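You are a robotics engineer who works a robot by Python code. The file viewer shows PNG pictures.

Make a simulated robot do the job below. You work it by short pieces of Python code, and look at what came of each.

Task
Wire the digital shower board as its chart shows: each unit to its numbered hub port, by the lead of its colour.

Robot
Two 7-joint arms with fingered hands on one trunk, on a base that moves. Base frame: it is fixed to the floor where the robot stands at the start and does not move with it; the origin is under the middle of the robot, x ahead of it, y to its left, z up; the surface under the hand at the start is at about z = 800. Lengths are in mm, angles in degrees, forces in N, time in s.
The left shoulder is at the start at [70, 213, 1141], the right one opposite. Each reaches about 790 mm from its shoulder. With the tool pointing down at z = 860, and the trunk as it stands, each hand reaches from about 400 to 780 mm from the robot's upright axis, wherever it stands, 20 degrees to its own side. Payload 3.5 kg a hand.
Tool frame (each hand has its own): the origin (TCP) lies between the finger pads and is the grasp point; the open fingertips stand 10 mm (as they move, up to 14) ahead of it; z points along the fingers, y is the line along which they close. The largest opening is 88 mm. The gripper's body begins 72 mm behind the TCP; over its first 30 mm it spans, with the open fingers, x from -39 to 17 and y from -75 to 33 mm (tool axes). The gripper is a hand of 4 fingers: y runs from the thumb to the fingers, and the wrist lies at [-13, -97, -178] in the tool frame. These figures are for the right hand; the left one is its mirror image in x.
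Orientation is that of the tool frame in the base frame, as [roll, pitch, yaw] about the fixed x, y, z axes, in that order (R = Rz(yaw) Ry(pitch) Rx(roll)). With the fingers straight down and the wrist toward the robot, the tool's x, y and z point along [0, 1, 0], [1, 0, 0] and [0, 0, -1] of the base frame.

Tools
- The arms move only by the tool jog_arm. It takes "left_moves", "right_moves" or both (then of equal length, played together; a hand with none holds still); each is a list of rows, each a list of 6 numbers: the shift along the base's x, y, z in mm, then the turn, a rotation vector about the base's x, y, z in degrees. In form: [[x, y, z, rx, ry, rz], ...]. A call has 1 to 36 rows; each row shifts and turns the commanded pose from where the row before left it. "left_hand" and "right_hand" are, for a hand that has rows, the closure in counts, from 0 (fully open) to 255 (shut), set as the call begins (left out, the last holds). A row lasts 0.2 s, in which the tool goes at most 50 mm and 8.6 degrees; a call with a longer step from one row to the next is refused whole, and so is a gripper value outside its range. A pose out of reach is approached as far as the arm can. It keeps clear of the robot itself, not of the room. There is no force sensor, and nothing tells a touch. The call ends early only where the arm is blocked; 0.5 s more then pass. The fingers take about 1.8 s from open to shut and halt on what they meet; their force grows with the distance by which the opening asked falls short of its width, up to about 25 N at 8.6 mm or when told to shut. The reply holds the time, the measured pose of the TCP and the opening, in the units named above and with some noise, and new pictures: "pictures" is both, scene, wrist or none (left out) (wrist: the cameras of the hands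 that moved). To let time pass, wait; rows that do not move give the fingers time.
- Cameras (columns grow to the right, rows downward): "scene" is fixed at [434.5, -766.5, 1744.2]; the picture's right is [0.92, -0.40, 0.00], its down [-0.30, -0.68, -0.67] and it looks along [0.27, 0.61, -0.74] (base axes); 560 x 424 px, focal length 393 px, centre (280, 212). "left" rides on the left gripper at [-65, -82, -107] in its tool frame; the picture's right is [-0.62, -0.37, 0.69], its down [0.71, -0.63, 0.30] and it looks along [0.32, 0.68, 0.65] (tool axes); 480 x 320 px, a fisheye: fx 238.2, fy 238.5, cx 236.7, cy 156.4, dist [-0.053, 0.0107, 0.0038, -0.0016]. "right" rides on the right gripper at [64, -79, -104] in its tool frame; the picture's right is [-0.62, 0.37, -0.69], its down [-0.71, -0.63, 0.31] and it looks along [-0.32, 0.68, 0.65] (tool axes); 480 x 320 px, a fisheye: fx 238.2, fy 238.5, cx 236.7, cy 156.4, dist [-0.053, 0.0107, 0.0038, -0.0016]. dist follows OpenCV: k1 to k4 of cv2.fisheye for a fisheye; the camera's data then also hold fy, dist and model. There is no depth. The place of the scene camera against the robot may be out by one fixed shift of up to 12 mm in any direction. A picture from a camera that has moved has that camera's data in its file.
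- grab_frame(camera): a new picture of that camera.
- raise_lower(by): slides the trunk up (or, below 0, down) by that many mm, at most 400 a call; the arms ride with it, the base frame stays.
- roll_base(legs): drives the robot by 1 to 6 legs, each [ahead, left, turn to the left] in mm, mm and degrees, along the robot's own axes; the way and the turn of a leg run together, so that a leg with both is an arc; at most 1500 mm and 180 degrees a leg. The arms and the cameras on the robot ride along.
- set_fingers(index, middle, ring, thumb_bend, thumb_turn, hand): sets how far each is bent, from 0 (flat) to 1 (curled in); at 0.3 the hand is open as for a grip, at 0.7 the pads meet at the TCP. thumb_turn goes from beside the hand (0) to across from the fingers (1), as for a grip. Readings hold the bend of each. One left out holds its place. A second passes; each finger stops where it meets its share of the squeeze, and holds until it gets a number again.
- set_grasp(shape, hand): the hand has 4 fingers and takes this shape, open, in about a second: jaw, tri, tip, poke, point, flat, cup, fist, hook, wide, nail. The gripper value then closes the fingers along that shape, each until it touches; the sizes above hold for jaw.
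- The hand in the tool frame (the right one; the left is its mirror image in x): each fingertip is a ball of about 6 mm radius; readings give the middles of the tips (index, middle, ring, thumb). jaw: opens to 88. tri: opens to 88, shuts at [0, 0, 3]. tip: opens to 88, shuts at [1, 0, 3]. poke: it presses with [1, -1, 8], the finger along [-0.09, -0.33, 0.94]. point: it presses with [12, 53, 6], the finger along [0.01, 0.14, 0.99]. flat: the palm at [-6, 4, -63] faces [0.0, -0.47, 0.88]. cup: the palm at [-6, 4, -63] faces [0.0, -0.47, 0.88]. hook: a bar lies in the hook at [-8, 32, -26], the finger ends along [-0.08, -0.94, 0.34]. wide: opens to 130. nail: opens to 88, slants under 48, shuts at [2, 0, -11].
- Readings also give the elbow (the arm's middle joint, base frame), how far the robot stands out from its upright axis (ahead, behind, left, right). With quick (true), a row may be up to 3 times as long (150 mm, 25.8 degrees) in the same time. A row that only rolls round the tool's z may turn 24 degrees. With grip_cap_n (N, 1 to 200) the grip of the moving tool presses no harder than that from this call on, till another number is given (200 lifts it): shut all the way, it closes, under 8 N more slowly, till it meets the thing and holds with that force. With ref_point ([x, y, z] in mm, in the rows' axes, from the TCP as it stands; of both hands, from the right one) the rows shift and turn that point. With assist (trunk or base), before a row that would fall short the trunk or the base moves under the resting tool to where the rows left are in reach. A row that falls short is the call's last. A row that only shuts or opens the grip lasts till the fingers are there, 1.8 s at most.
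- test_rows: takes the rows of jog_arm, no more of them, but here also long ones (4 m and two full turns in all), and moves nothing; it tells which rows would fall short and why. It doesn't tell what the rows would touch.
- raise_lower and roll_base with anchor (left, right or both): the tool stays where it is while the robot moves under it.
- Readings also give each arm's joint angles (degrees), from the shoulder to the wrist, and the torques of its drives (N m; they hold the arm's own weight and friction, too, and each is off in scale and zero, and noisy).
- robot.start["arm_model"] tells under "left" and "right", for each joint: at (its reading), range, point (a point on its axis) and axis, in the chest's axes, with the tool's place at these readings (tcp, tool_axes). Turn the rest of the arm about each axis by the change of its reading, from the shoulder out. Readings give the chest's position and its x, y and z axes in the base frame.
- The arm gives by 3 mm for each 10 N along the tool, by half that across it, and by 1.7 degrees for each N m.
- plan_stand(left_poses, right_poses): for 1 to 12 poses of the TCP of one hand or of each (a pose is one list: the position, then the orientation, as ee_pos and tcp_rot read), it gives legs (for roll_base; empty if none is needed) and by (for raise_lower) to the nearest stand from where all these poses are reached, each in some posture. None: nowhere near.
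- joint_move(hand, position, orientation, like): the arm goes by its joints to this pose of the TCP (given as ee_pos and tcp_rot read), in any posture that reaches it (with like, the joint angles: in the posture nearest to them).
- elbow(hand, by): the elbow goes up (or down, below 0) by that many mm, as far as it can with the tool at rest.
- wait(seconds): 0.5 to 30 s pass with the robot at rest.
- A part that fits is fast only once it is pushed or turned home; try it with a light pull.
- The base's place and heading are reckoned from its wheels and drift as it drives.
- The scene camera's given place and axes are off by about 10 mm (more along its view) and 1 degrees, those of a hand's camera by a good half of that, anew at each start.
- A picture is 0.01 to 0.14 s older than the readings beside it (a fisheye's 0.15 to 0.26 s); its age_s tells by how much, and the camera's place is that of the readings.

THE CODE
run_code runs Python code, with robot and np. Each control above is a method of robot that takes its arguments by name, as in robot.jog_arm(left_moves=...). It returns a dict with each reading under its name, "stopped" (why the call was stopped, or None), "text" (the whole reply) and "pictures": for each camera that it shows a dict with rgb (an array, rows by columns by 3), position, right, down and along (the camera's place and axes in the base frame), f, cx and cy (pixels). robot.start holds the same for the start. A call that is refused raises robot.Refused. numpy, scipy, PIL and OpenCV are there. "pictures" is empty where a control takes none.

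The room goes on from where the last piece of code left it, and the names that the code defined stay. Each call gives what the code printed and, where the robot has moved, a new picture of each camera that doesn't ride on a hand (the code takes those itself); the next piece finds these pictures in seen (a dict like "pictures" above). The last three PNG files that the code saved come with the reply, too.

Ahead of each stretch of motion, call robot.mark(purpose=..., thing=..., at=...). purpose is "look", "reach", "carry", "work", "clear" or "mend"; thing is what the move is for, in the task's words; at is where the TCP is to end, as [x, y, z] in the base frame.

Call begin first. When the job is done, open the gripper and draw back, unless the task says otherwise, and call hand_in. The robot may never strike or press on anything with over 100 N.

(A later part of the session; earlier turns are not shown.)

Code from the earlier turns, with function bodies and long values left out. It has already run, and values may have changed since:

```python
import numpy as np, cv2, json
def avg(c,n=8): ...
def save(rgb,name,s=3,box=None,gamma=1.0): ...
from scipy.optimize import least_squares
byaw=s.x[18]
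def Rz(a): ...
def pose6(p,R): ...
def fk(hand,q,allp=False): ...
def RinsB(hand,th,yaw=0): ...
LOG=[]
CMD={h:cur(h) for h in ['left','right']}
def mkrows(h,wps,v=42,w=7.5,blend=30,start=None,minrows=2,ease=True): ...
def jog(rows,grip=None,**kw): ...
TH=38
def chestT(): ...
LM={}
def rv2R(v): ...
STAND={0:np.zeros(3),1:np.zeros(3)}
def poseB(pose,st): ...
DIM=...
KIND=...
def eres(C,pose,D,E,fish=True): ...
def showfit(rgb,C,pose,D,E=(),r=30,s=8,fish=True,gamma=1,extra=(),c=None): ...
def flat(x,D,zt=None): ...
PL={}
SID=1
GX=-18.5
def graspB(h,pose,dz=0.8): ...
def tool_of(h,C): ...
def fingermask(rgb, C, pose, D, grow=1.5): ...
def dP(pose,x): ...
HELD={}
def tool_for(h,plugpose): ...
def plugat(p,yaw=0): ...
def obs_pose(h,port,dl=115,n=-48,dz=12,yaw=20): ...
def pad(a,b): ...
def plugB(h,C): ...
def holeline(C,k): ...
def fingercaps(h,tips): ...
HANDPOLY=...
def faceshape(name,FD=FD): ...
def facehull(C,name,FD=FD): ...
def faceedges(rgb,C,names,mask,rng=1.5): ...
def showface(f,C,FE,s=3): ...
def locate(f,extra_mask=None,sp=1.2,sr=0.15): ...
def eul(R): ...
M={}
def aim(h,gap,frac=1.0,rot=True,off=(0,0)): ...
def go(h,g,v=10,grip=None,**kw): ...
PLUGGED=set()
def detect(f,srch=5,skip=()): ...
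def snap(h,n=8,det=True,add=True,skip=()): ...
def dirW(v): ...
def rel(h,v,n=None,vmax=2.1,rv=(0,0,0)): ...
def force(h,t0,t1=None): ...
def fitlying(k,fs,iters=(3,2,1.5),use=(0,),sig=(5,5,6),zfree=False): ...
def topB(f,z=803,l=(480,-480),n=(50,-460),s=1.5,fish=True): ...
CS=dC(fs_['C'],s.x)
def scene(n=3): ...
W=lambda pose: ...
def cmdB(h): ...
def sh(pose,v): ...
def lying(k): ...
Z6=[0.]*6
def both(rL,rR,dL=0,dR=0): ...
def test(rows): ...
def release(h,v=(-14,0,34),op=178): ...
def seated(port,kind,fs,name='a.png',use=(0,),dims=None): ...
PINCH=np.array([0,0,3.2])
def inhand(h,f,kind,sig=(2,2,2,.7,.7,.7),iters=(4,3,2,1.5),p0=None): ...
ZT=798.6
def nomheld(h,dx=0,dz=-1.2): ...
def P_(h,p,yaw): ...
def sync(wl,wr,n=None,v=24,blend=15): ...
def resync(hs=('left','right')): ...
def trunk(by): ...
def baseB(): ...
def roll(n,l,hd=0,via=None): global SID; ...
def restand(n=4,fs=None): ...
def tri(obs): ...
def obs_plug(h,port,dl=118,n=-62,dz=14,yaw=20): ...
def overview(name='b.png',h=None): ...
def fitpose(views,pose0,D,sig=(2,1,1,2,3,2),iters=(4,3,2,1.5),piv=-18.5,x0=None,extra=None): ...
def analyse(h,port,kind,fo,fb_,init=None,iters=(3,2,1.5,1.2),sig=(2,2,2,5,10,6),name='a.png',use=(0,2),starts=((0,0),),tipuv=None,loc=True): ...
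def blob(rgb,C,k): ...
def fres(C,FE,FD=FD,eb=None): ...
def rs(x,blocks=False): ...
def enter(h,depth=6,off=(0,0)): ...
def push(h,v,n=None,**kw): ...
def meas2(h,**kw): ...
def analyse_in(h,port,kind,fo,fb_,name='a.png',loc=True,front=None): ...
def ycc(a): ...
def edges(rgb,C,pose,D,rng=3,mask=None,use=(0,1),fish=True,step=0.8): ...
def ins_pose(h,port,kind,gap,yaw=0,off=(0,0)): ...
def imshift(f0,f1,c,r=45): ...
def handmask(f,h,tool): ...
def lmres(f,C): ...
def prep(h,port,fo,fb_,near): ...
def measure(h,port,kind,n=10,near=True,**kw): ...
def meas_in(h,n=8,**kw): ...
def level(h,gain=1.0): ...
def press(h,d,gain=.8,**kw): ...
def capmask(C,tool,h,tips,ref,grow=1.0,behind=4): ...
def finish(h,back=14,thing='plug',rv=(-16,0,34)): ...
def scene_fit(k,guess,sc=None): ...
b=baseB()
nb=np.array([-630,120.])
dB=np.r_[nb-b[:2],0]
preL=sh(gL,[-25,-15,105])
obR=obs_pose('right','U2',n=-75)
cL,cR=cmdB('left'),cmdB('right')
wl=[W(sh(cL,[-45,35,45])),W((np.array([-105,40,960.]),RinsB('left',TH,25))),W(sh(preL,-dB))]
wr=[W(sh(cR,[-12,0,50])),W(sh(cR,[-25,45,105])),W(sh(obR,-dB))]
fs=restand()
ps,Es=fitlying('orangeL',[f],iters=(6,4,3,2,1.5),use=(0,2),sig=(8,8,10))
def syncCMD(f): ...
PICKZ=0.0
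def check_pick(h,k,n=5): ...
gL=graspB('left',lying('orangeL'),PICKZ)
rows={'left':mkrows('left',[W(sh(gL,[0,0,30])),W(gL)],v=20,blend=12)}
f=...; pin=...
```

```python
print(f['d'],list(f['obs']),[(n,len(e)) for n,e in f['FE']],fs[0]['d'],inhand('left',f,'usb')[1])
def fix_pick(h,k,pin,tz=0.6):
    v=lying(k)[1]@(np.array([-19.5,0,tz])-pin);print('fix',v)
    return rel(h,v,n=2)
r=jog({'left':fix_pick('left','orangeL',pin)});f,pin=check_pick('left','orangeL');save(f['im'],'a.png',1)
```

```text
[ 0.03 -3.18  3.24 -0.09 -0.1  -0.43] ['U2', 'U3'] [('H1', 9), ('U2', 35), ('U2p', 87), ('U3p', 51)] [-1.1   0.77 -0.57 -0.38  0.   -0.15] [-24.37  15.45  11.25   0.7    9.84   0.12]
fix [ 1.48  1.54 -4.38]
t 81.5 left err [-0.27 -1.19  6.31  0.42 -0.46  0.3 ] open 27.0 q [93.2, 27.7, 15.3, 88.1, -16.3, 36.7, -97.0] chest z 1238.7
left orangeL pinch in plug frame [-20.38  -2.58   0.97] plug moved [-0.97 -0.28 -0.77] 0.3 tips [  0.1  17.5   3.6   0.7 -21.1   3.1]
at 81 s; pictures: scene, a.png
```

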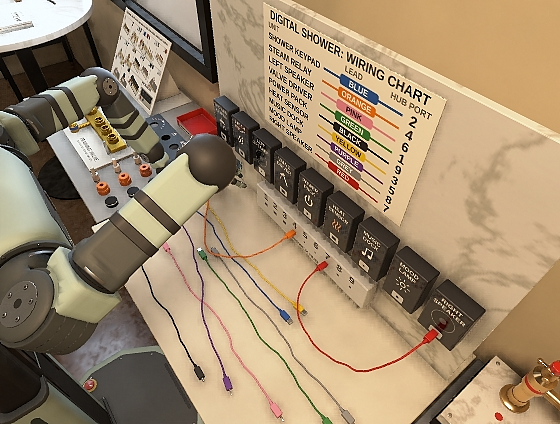

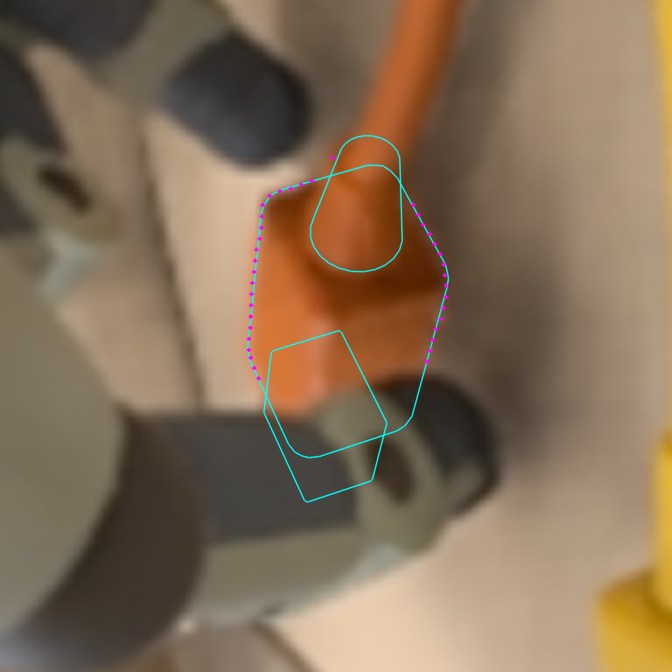

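```python
print('F',force('left',np.array(LOG[-2]['left_joint torques'])),f['d'])
c,A=chestT();print('FK step',dirW([0,0,0])+Rz(-byaw)@A@(fk('left',LOG[-1]['left_joint angles'])[0]-fk('left',LOG[-2]['left_joint angles'])[0]))
def close(hs,cap=15):
    r=jog({h:[Z6] for h in hs},{h:255 for h in hs},grip_cap_n=cap);print([r[h+'_fingertips'][::3] for h in hs])
close(['left'])
f=snap('left',5,add=False);ps,x,sd,im=inhand('left',f,'usb',sig=(1,.5,1.5,2,2,2),p0=HELD['left']);print(x,sd);HELD['left']=ps
print('pinch',ps[1].T@(PINCH-ps[0]));save(im,'a.png',1)
```

```text
F [ 0.44  1.41 -5.79] [ 1.09 -3.39 -0.63  0.   -0.17 -0.55]
FK step [ 3.17 -0.96 -1.37]
t 82.2 left err [ 2.83 -2.09  5.91  0.37 -0.71  0.32] open 11.3 q [93.2, 27.7, 15.3, 88.1, -16.6, 36.7, -97.1] chest z 1239.4
[[[-0.9, 15.7, 3.6], [0.8, -12.8, 2.4]]]
[-0.35  0.59 -0.28  0.48  0.46 -2.4 ] [0.72 0.58 0.33 1.13 1.39 2.72]
pinch [-20.01  -0.64   1.25]
at 82 s; pictures: scene, a.png
```

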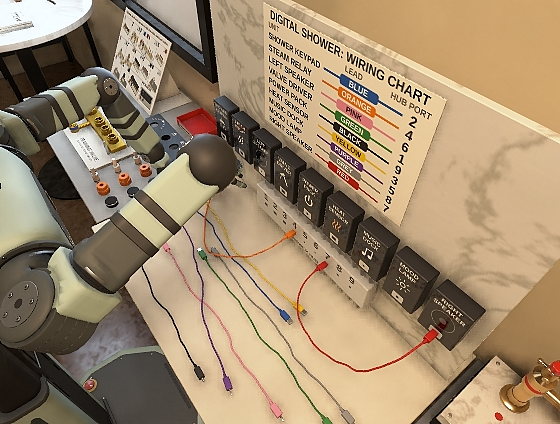

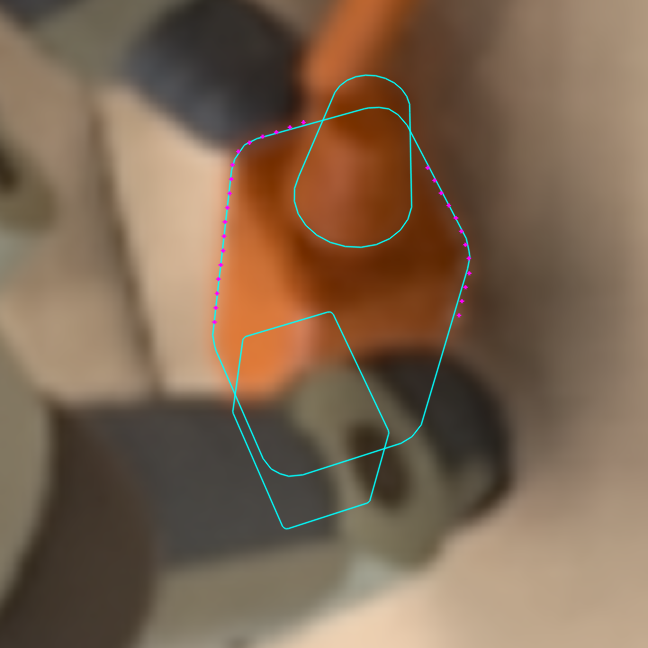

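```python
r=jog({'left':rel('left',[0,0,3.2],n=1)+[Z6,Z6]});print(r['left_fingertips'][::3])
f=snap('left',5,add=False);ps,x,sd,im=inhand('left',f,'usb',sig=(1,.5,1.5,2,2,2),p0=HELD['left']);print(x,sd);HELD['left']=ps
print('pinch',ps[1].T@(PINCH-ps[0]));save(im,'a.png',1)
```

```text
t 83.3 left err [ 1.83 -0.29  3.21  0.37 -0.53  0.14] open 7.7 q [93.5, 27.7, 15.2, 88.3, -16.3, 36.7, -96.9] chest z 1238.7
[[-0.9, 12.5, 2.6], [0.1, -9.1, 2.1]]
[-3.71 -2.14  1.19  3.12  1.9   1.38] [1.39 1.08 0.59 1.64 1.07 2.54]
pinch [-16.27   1.45   0.05]
at 83 s; pictures: scene, a.png
```

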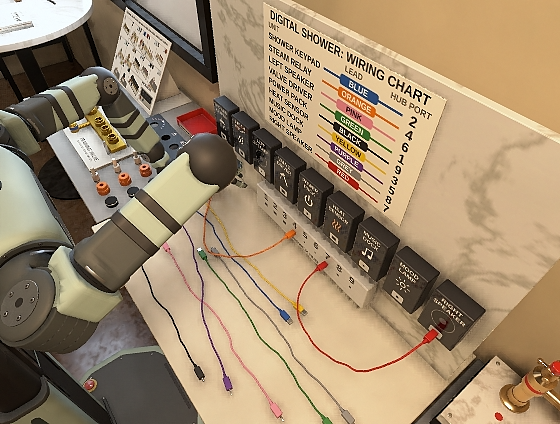

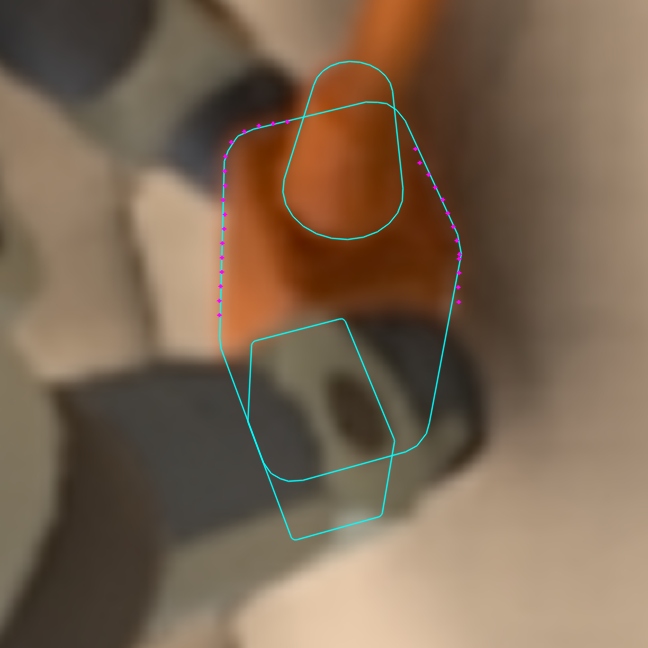

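```python
def nomheld(h,px=-19.,pz=1.5,pitch=0,py=None):
    Rt=RinsB(h,TH,0).T@rv2R([0,pitch,0]);y=(1.2 if h=='left' else 0.9) if py is None else py
    return PINCH-Rt@[px,y,pz],Rt
HELD['left']=nomheld('left',-18.5,1.2,-3)
k='U2';ip=ins_pose('left',k,'usb',13);ob=obs_pose('right',k,n=-52)
cL=cmdB('left');cR=cmdB('right')
wl=[W(sh(cL,[-12,-10,45])),W((np.array([-100,345,945.]),RinsB('left',TH,18))),W(sh(ip,[-20,3,-2])),W(ip)]
wr=[W(cR),W(cR),W(sh(ob,[-6,0,0])),W(ob)]
rows=sync(wl,wr,v=30,blend=22)
if test(rows):
    robot.mark(purpose='carry',thing='orange lead to the steam relay',at=[float(v) for v in wl[-1][0]])
    r=jog(rows);print(r['left_fingertips'][::3])
    ps=measure('left',k,'usb',near=False,starts=[(0,0),(-5,0),(4,0),(0,5),(0,-5)],use=(0,1,2));overview(h='left')
```

```text
11 rows: ['every row is in reach']
t 86.7 left err [ 0.5   1.29  1.18 -0.12 -0.23  0.19] open 8.1 q [124.3, 25.4, 7.3, 96.3, -26.8, -8.5, -114.3] chest z 1238.4
t 86.7 right err [-0.75 -0.58 -0.5   0.18  0.18  0.33] open 28.8 q [114.4, 0.6, 47.7, 94.1, 22.6, 24.0, -81.2] chest z 1238.4
[[-0.9, 12.5, 2.6], [-0.5, -11.2, 1.8]]
  start 0 0 score 116.4 [-11.35  -3.78   0.95] [ 1.15  0.59 -1.52]
  start -5 0 score 115.6 [-11.36  -3.78   0.95] [ 1.22  0.58 -1.52]
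  start 4 0 score 115.5 [-11.35  -3.78   0.95] [ 1.19  0.59 -1.52]
  start 0 5 score 116.5 [-11.36  -3.78   0.95] [ 1.18  0.59 -1.53]
  start 0 -5 score 116.5 [-11.37  -3.8    0.95] [ 1.25  0.58 -1.57]
cams [ 1.21 -3.6  -0.17  0.03 -0.11 -0.3 ] 11 131 [ 0.79 -2.8   0.62 -0.13 -0.06 -0.1 ] 7 386
change [-0.33 -0.53  0.26  1.38  0.9  -1.46] score 117.0 | TIP [-11.37  -3.8    0.95] front [-23.16  -3.48   1.08] rot [ 1.25  0.58 -1.57] pinch [-18.23   1.76   0.91]
at 87 s; pictures: scene, a.png, b.png
```

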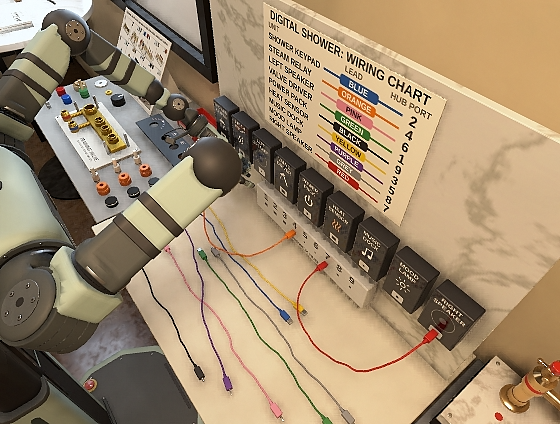

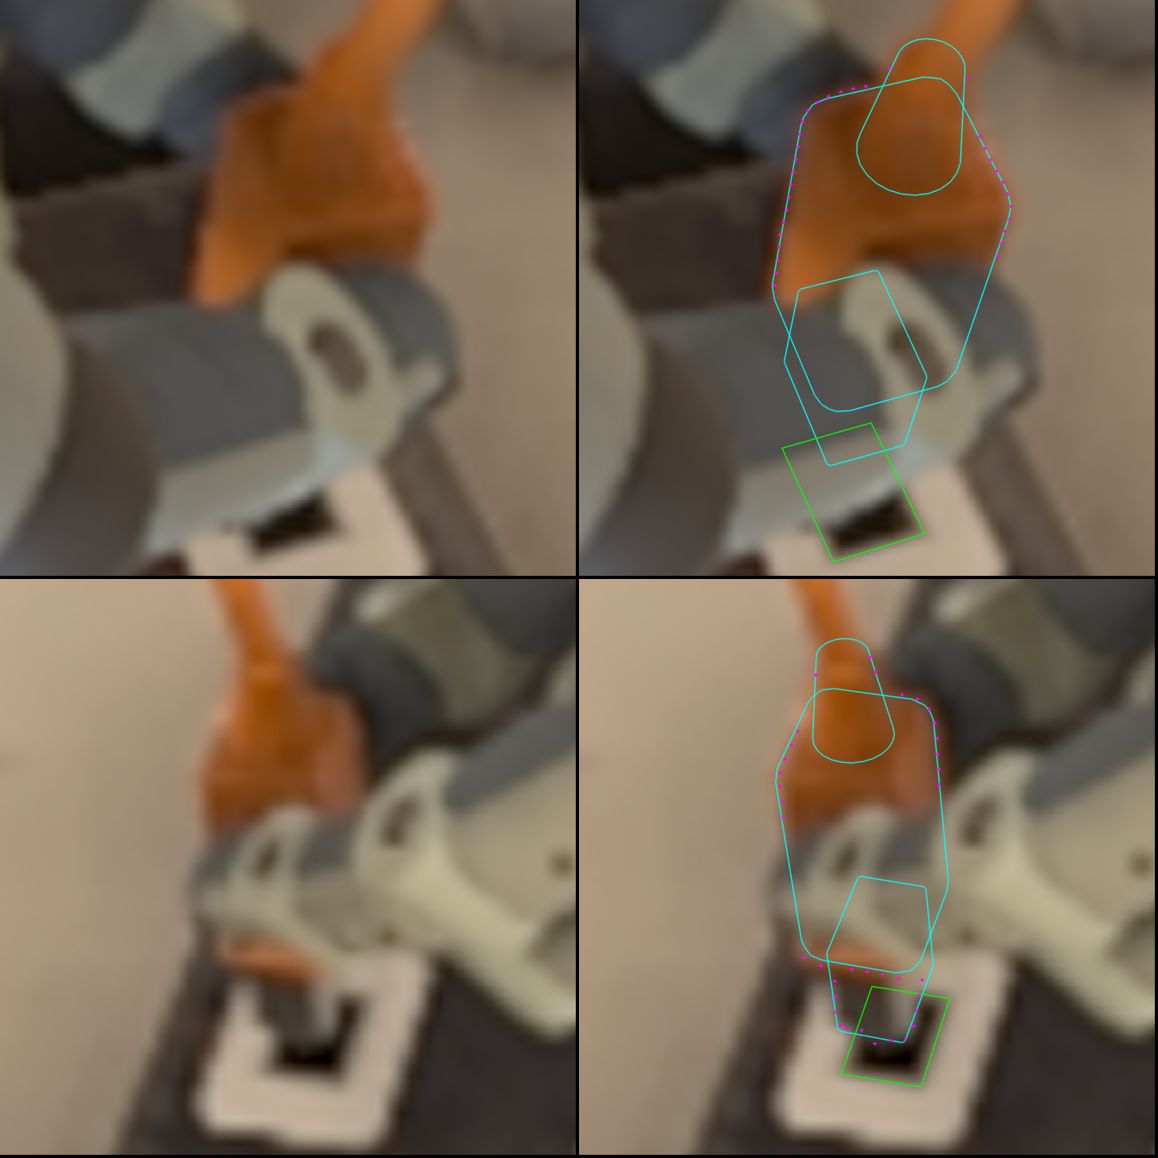

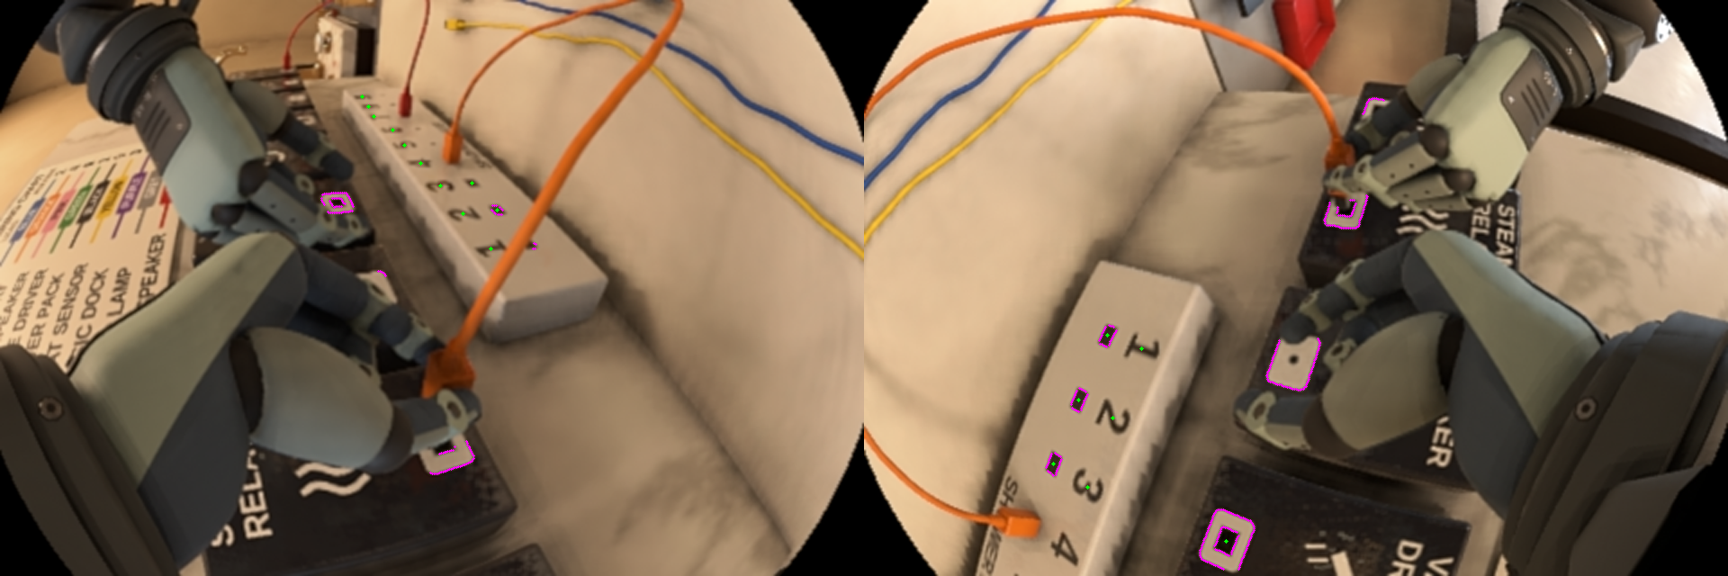

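```python
def tune(fs):
    d=np.mean([f['d'] for f in fs],0);pv=np.mean([poseB(f['pose'],SID)[0] for f in fs],0);s=STAND[SID]
    A=Rz(d[5]);t=A@(np.array([s[0],s[1],0])-pv)+pv+d[:3];STAND[SID]=np.array([t[0],t[1],s[2]+d[5]])
def lineup(h,gap=4,thing='',use=(0,1,2),rot=True):
    m=M[h];g=aim(h,gap,rot=rot)
    robot.mark(purpose='work',thing=thing,at=[float(v) for v in g[0]])
    r=go(h,g,v=5)
    return measure(h,m['port'],m['kind'],iters=(2,1.5,1.2),sig=(1,1,1,3,3,2),use=use)
tune([M['left']['fo'],M['left']['fb']]);print(STAND[SID])
ps=lineup('left',4,'orange lead into the steam relay')
```

```text
[ 2.9  -3.2   0.43]
t 89.0 left err [ 1.23 -0.39  0.21  0.21  0.01  0.19] open 8.1 q [122.7, 26.6, 9.0, 94.9, -25.9, -7.9, -114.3] chest z 1239.1
cams [-0.93  0.37 -0.29  0.01 -0.17 -0.14] 10 142 [-0.11  0.5   0.63 -0.13 -0.09  0.09] 7 387
change [ 0.4  -0.35 -0.24 -0.02 -0.   -1.05] score 108.0 | TIP [-4.18 -1.94 -1.41] front [-15.98  -1.72  -1.38] rot [ 0.32  0.12 -1.09] pinch [-18.67   2.1    1.15]
at 89 s; pictures: scene, a.png
```

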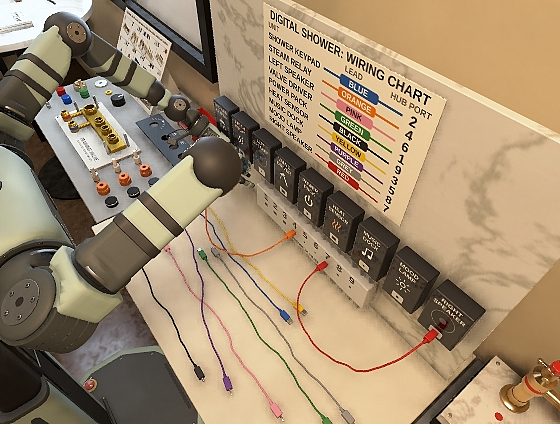

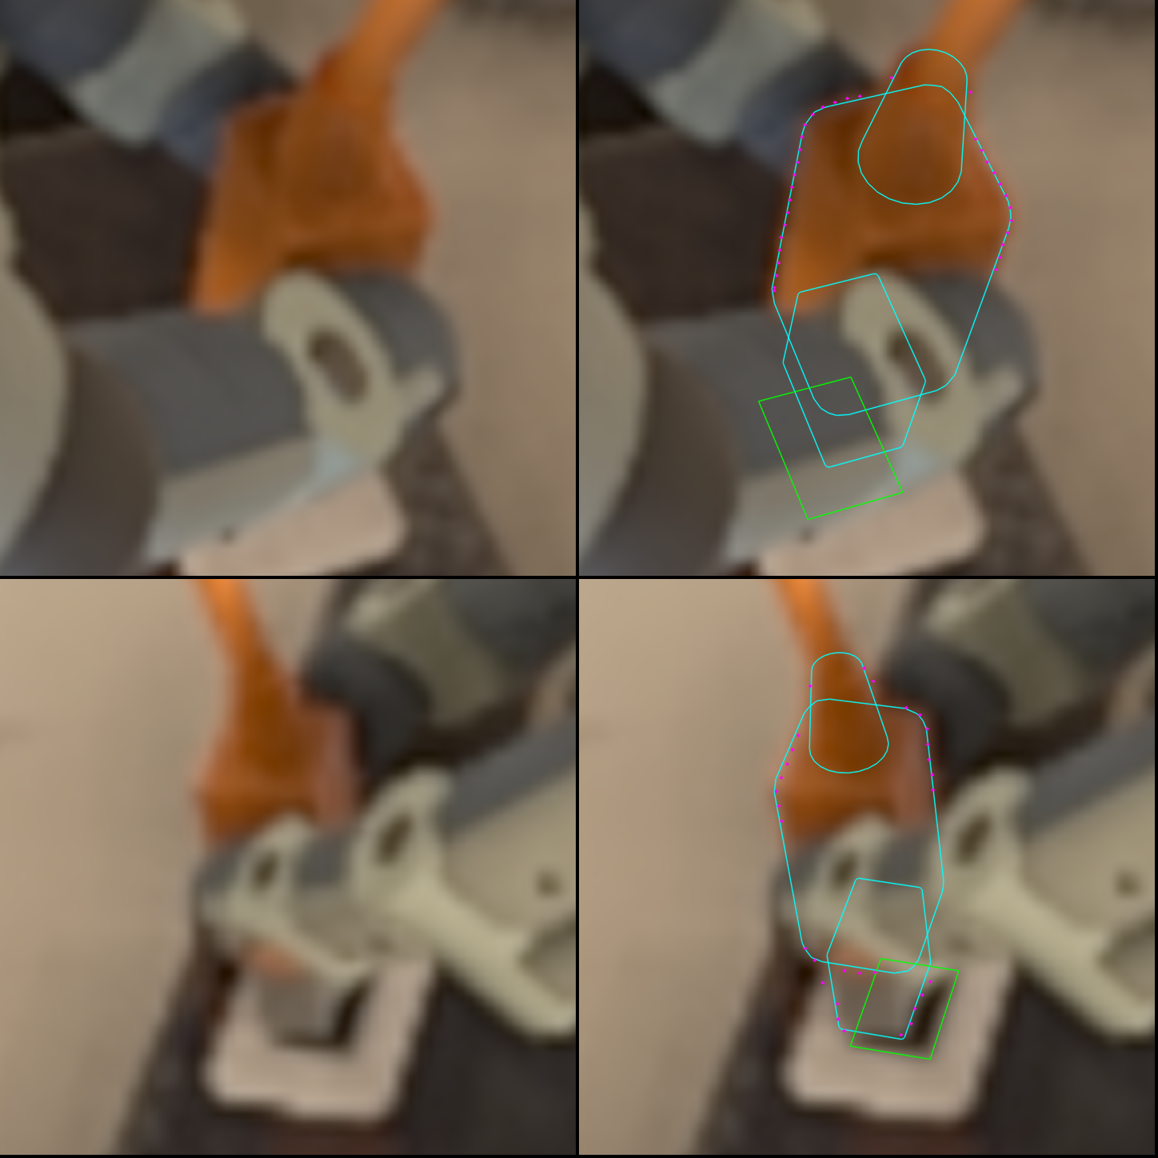

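```python
import inspect
ps=lineup('left',3.2,'orange lead into the steam relay',rot=False)
```

```text
t 89.9 left err [ 1.28 -0.9  -0.7   0.21  0.01  0.19] open 8.1 q [123.0, 26.8, 8.9, 94.8, -25.9, -8.3, -114.2] chest z 1239.1
cams [-1.16  0.4   0.91  0.01 -0.07 -0.18] 9 135 [ 0.02  0.46  0.65 -0.12 -0.07  0.1 ] 7 396
change [-0.81  0.5   0.32  0.58  0.28 -0.72] score 110.0 | TIP [-4.3  -0.36  0.41] front [-16.1    0.02   0.51] rot [ 0.89  0.5  -1.85] pinch [-17.88   1.62   0.81]
at 90 s; pictures: scene, a.png
```

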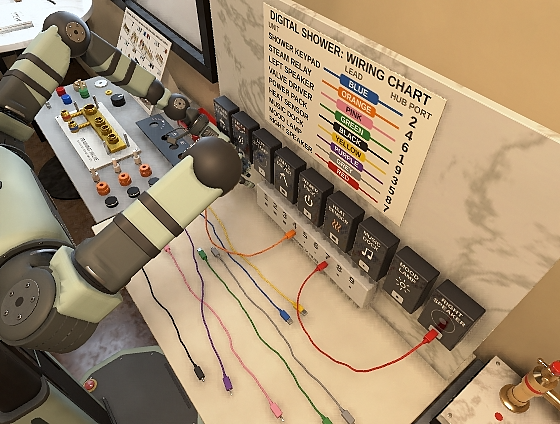

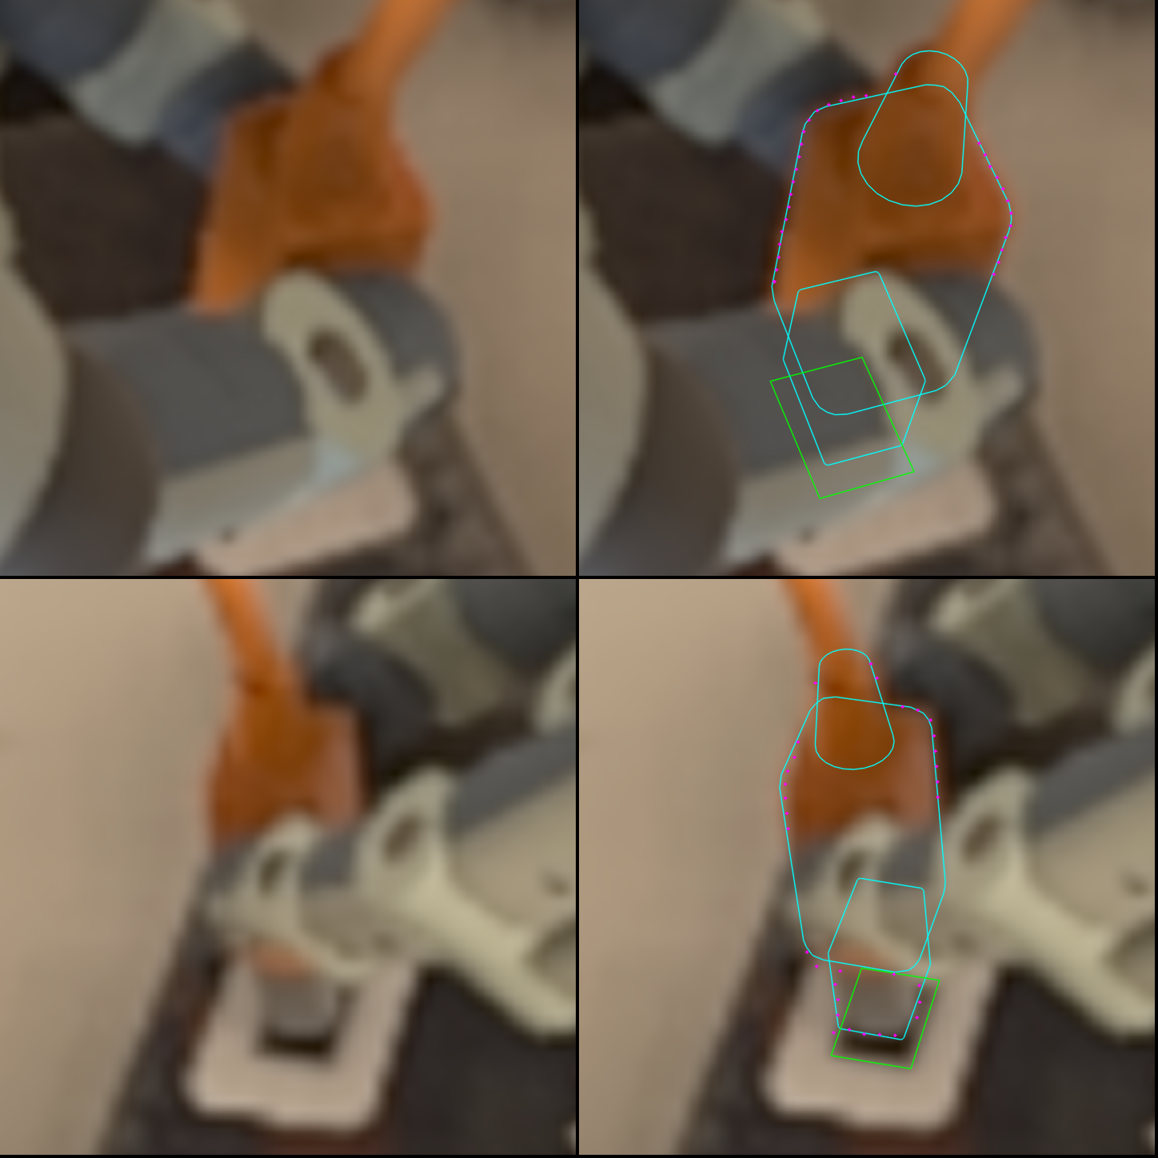

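```python
r=enter('left',7)
ps=measure('left','U2','usb',iters=(2,1.5,1.2),sig=(2,1,1,3,3,2),use=(0,2))
```

```text
t 91.5 left err [-1.    0.56  0.11  0.23  0.23  0.15] open 7.9 q [121.1, 26.2, 9.7, 91.2, -26.2, -10.2, -112.9] chest z 1239.8
[[0.8, 11.3, 3.9], [-0.3, -9.4, 2.3]] F [ 6.55 -0.24 -2.17]
cams [-0.42 -0.58 -0.61 -0.08 -0.12 -0.26] 10 117 [-0.12  0.48  0.64 -0.12 -0.12  0.07] 8 403
change [-0.63 -0.51 -0.47  0.66 -2.06 -2.98] score 92.0 | TIP [ 5.04 -1.23 -0.2 ] front [-6.71 -0.2  -0.47] rot [ 1.48 -1.4  -4.98] pinch [-17.32   2.21   1.21]
at 92 s; pictures: scene, a.png
```

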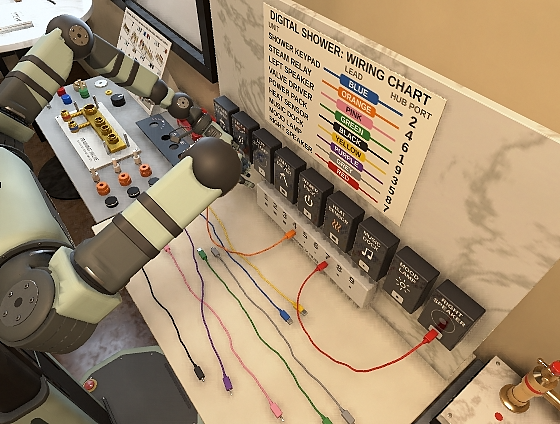

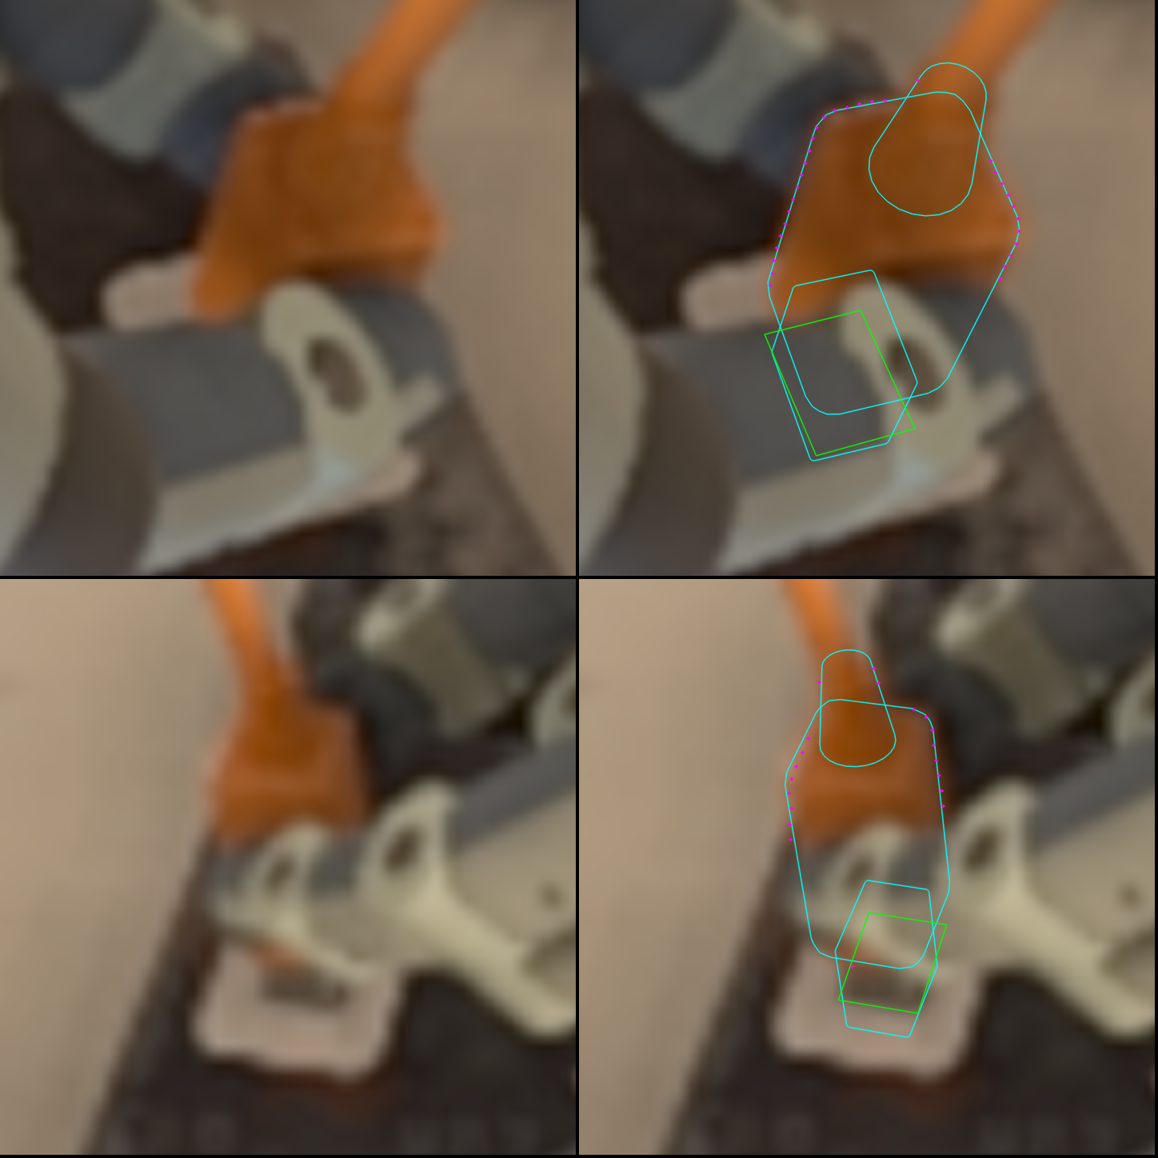

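```python
ps=meas_in('left',name=None)
r=press('left',10)
ps=meas_in('left')
```

```text
IN: score 94.0 front [-6.61  0.27 -0.18] +- 0.13 depth 5.2 rot [ 1.   -1.7  -3.32] pinch [-17.38   2.12   1.04]
level [-0.   -1.08  0.57]
t 93.0 left err [-5.   -2.29  1.43  0.08  0.5  -0.21] open 7.6 q [120.1, 25.5, 10.4, 88.6, -25.9, -11.7, -111.7] chest z 1239.7
[[0.2, 11.9, 3.9], [-1.9, -9.9, 1.8]] F [12.99  0.45 -1.46]
IN: score 95.0 front [-2.68 -0.22  0.11] +- 0.15 depth 9.1 rot [ 0.09 -1.28  4.27] pinch [-16.18   3.11   1.99]
at 93 s; pictures: scene, a.png
```

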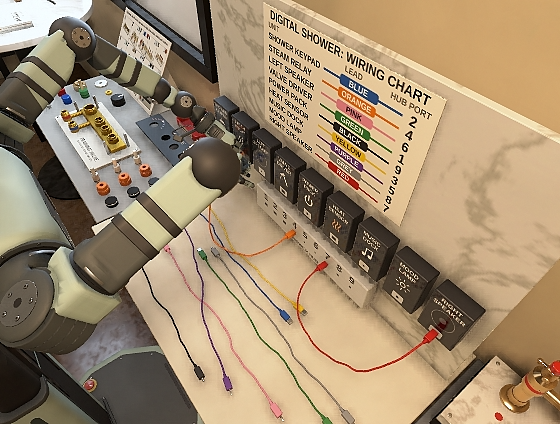

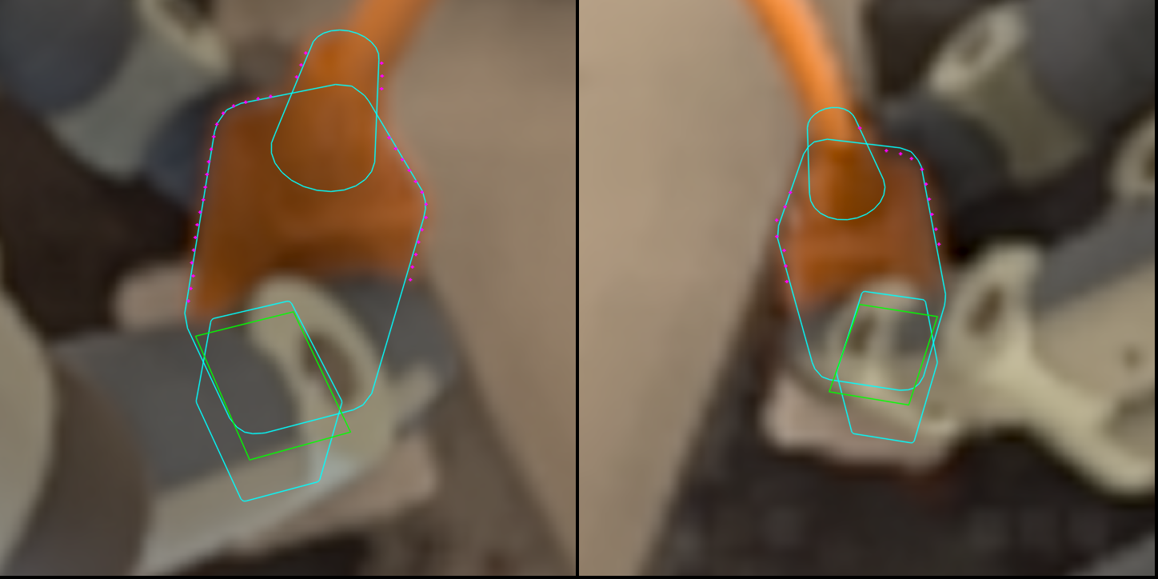

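```python
r=press('left',6,.7)
ps=meas_in('left')
```

```text
level [-0.    1.12  0.22]
t 94.3 left err [-7.13 -2.15 -0.38 -0.05  0.67 -0.07] open 8.4 q [119.2, 25.4, 10.8, 86.9, -26.2, -12.7, -111.1] chest z 1239.0
[[-3.3, 10.6, 3.9], [-1.9, -9.9, 1.8]] F [17.38 -0.15 -3.09]
IN: score 94.0 front [-0.17  0.06  0.02] +- 0.14 depth 11.6 rot [ 3.6  -0.43  0.21] pinch [-14.51   2.59   1.79]
at 94 s; pictures: scene, a.png
```

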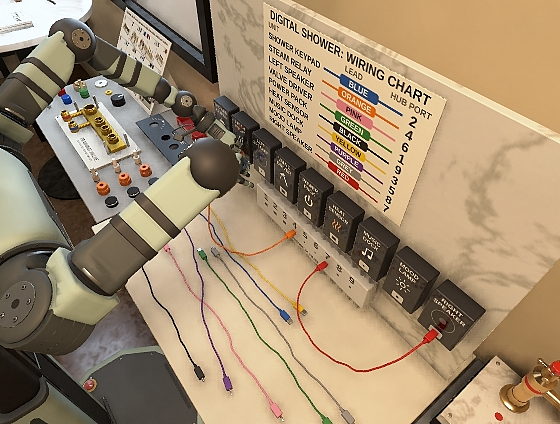

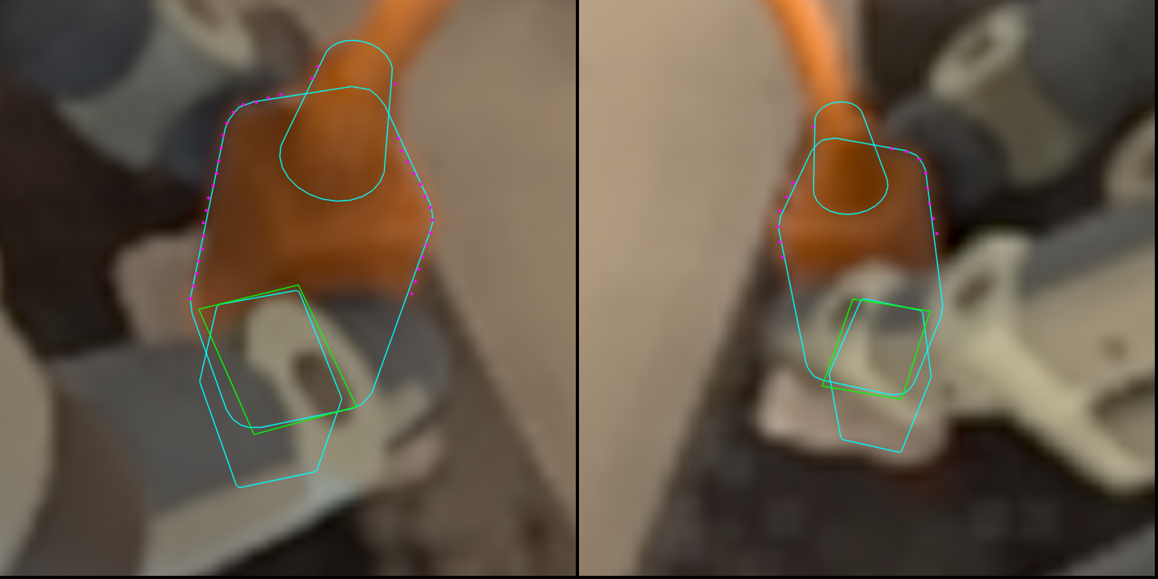

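```python
ok=finish('left',13.5,'orange plug in the steam relay')
print(ok,PLUGGED)
sc=scene(5)
save(topB(sc,fish=False),'c.png',1)
```

```text
t 95.6 left err [ 2.87  0.5  -0.38  0.07 -0.12  0.07] open 7.9 q [120.8, 26.0, 9.8, 90.1, -26.5, -10.4, -112.5] chest z 1239.3
[[-2.3, 11.7, 4.3], [0.8, -10.0, 2.4]] F [-0.44  2.85 -0.84]
IN: score 87.0 front [-0.28 -0.12 -0.1 ] +- 0.15 depth 11.5 rot [ 3.86  0.01 -1.49] pinch [-17.18   2.89   1.62]
t 98.1 left err [ 2.21  0.98  0.32  0.07 -0.12  0.07] open 29.4 q [128.8, 26.7, 7.6, 97.1, -25.2, -10.4, -111.9] chest z 1239.9
U2 front [-0.38  0.2   0.18] rot [ 3.74 -0.07 -0.65]
True {'H7', 'U9', 'H4', 'U2'}
at 98 s; pictures: scene, b.png, a.png, c.png
```

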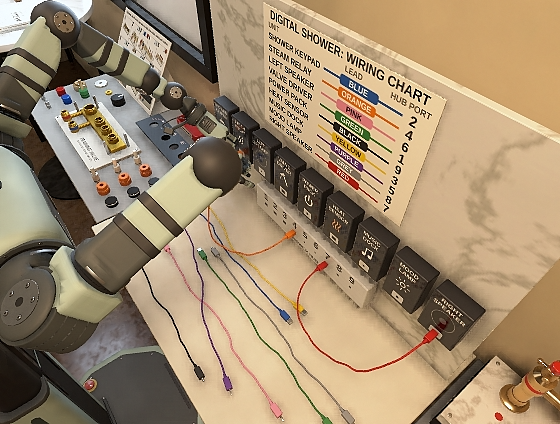

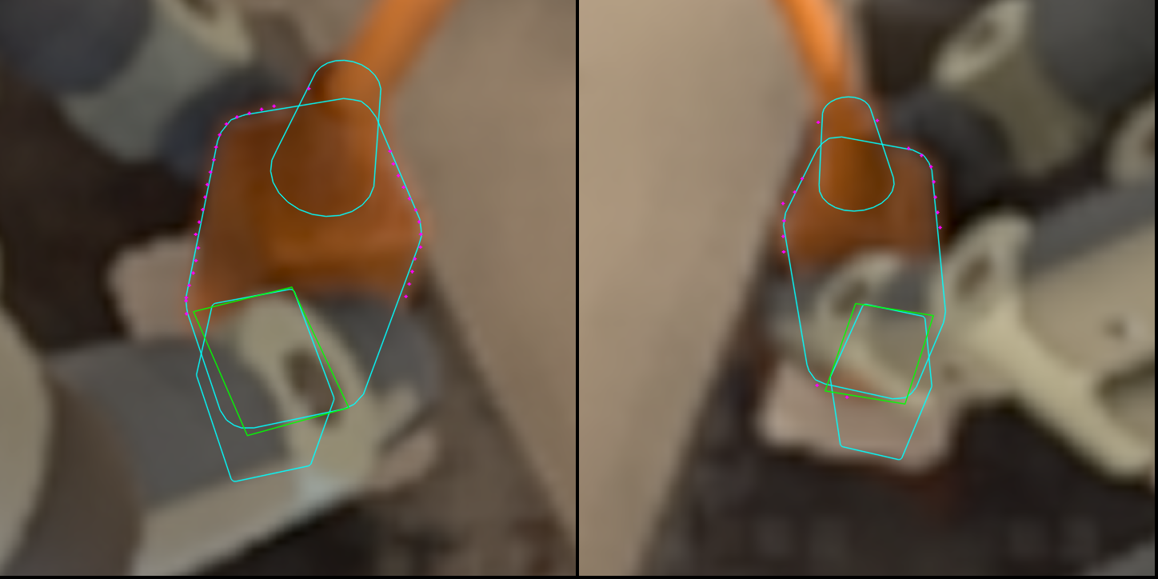

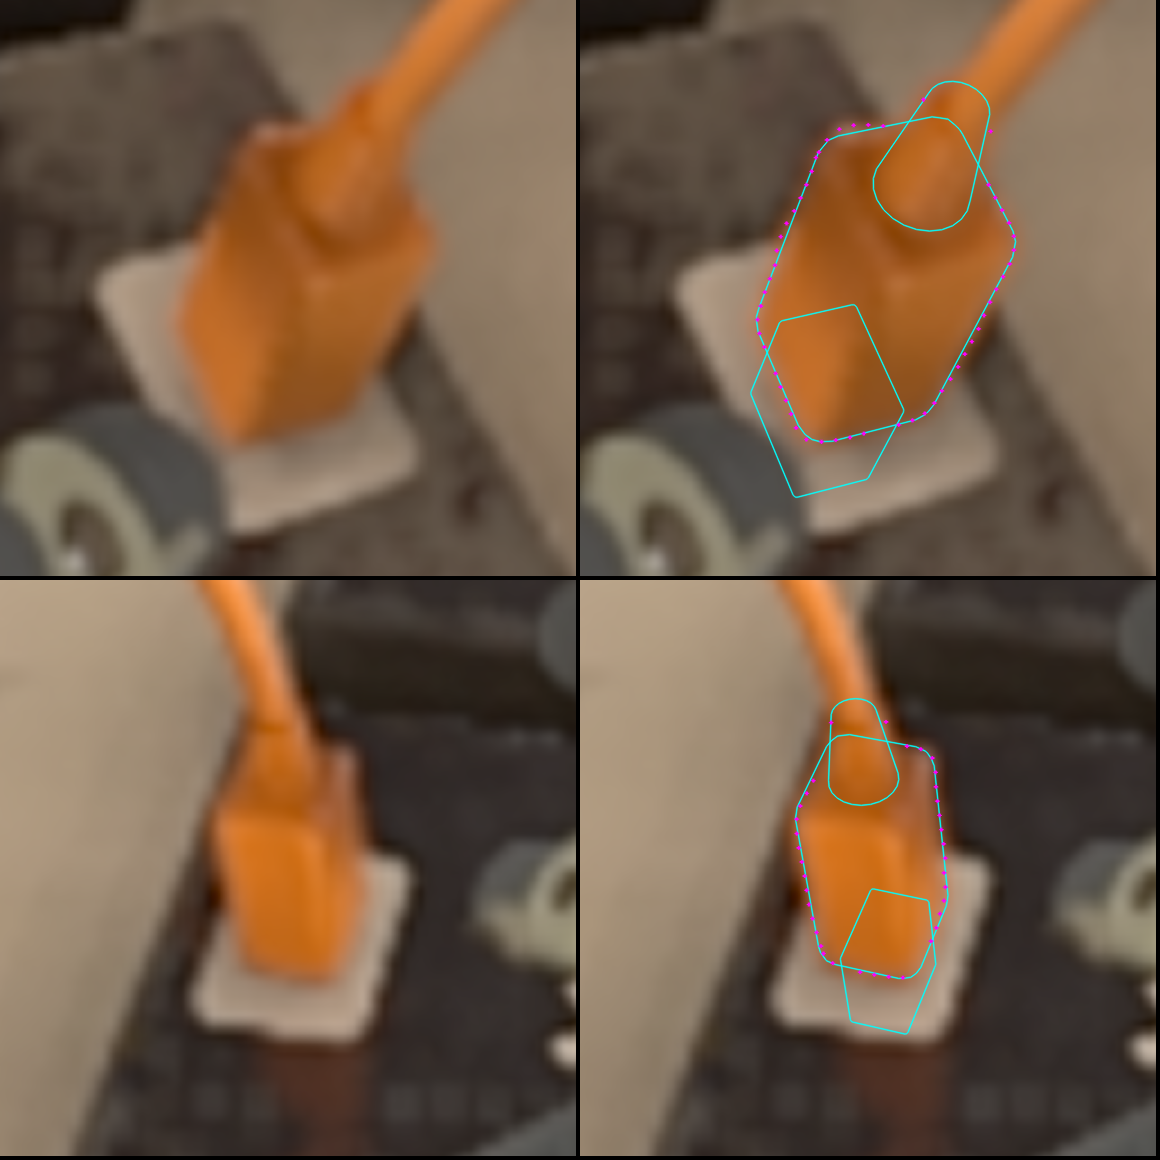

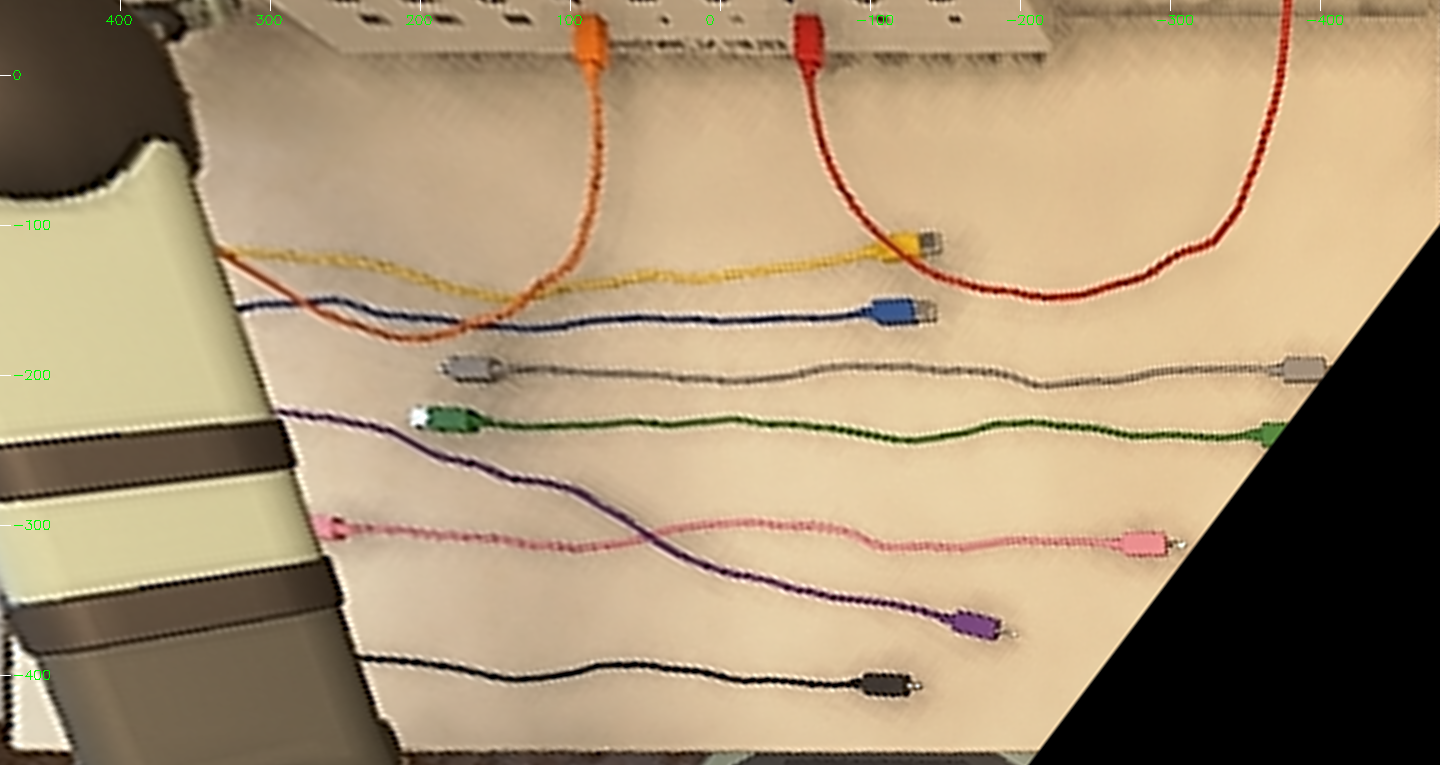

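```python
fo,fb_=M['last']
save(np.hstack([fo['rgb'],fb_['rgb']]),'a.png',1.7,gamma=.8)
save(sc['rgb'],'b.png',2.4)
print(cmdB('left')[0],cmdB('right')[0],baseB(),STAND[SID],PINCH,GX)
```

```text
[ -38.19  303.34 1027.18] [ -51.21  181.81 1000.9 ] [-623.32  119.6     0.  ] [ 2.9  -3.2   0.43] [0.  0.  3.2] -18.5
at 98 s; pictures: a.png, b.png
```

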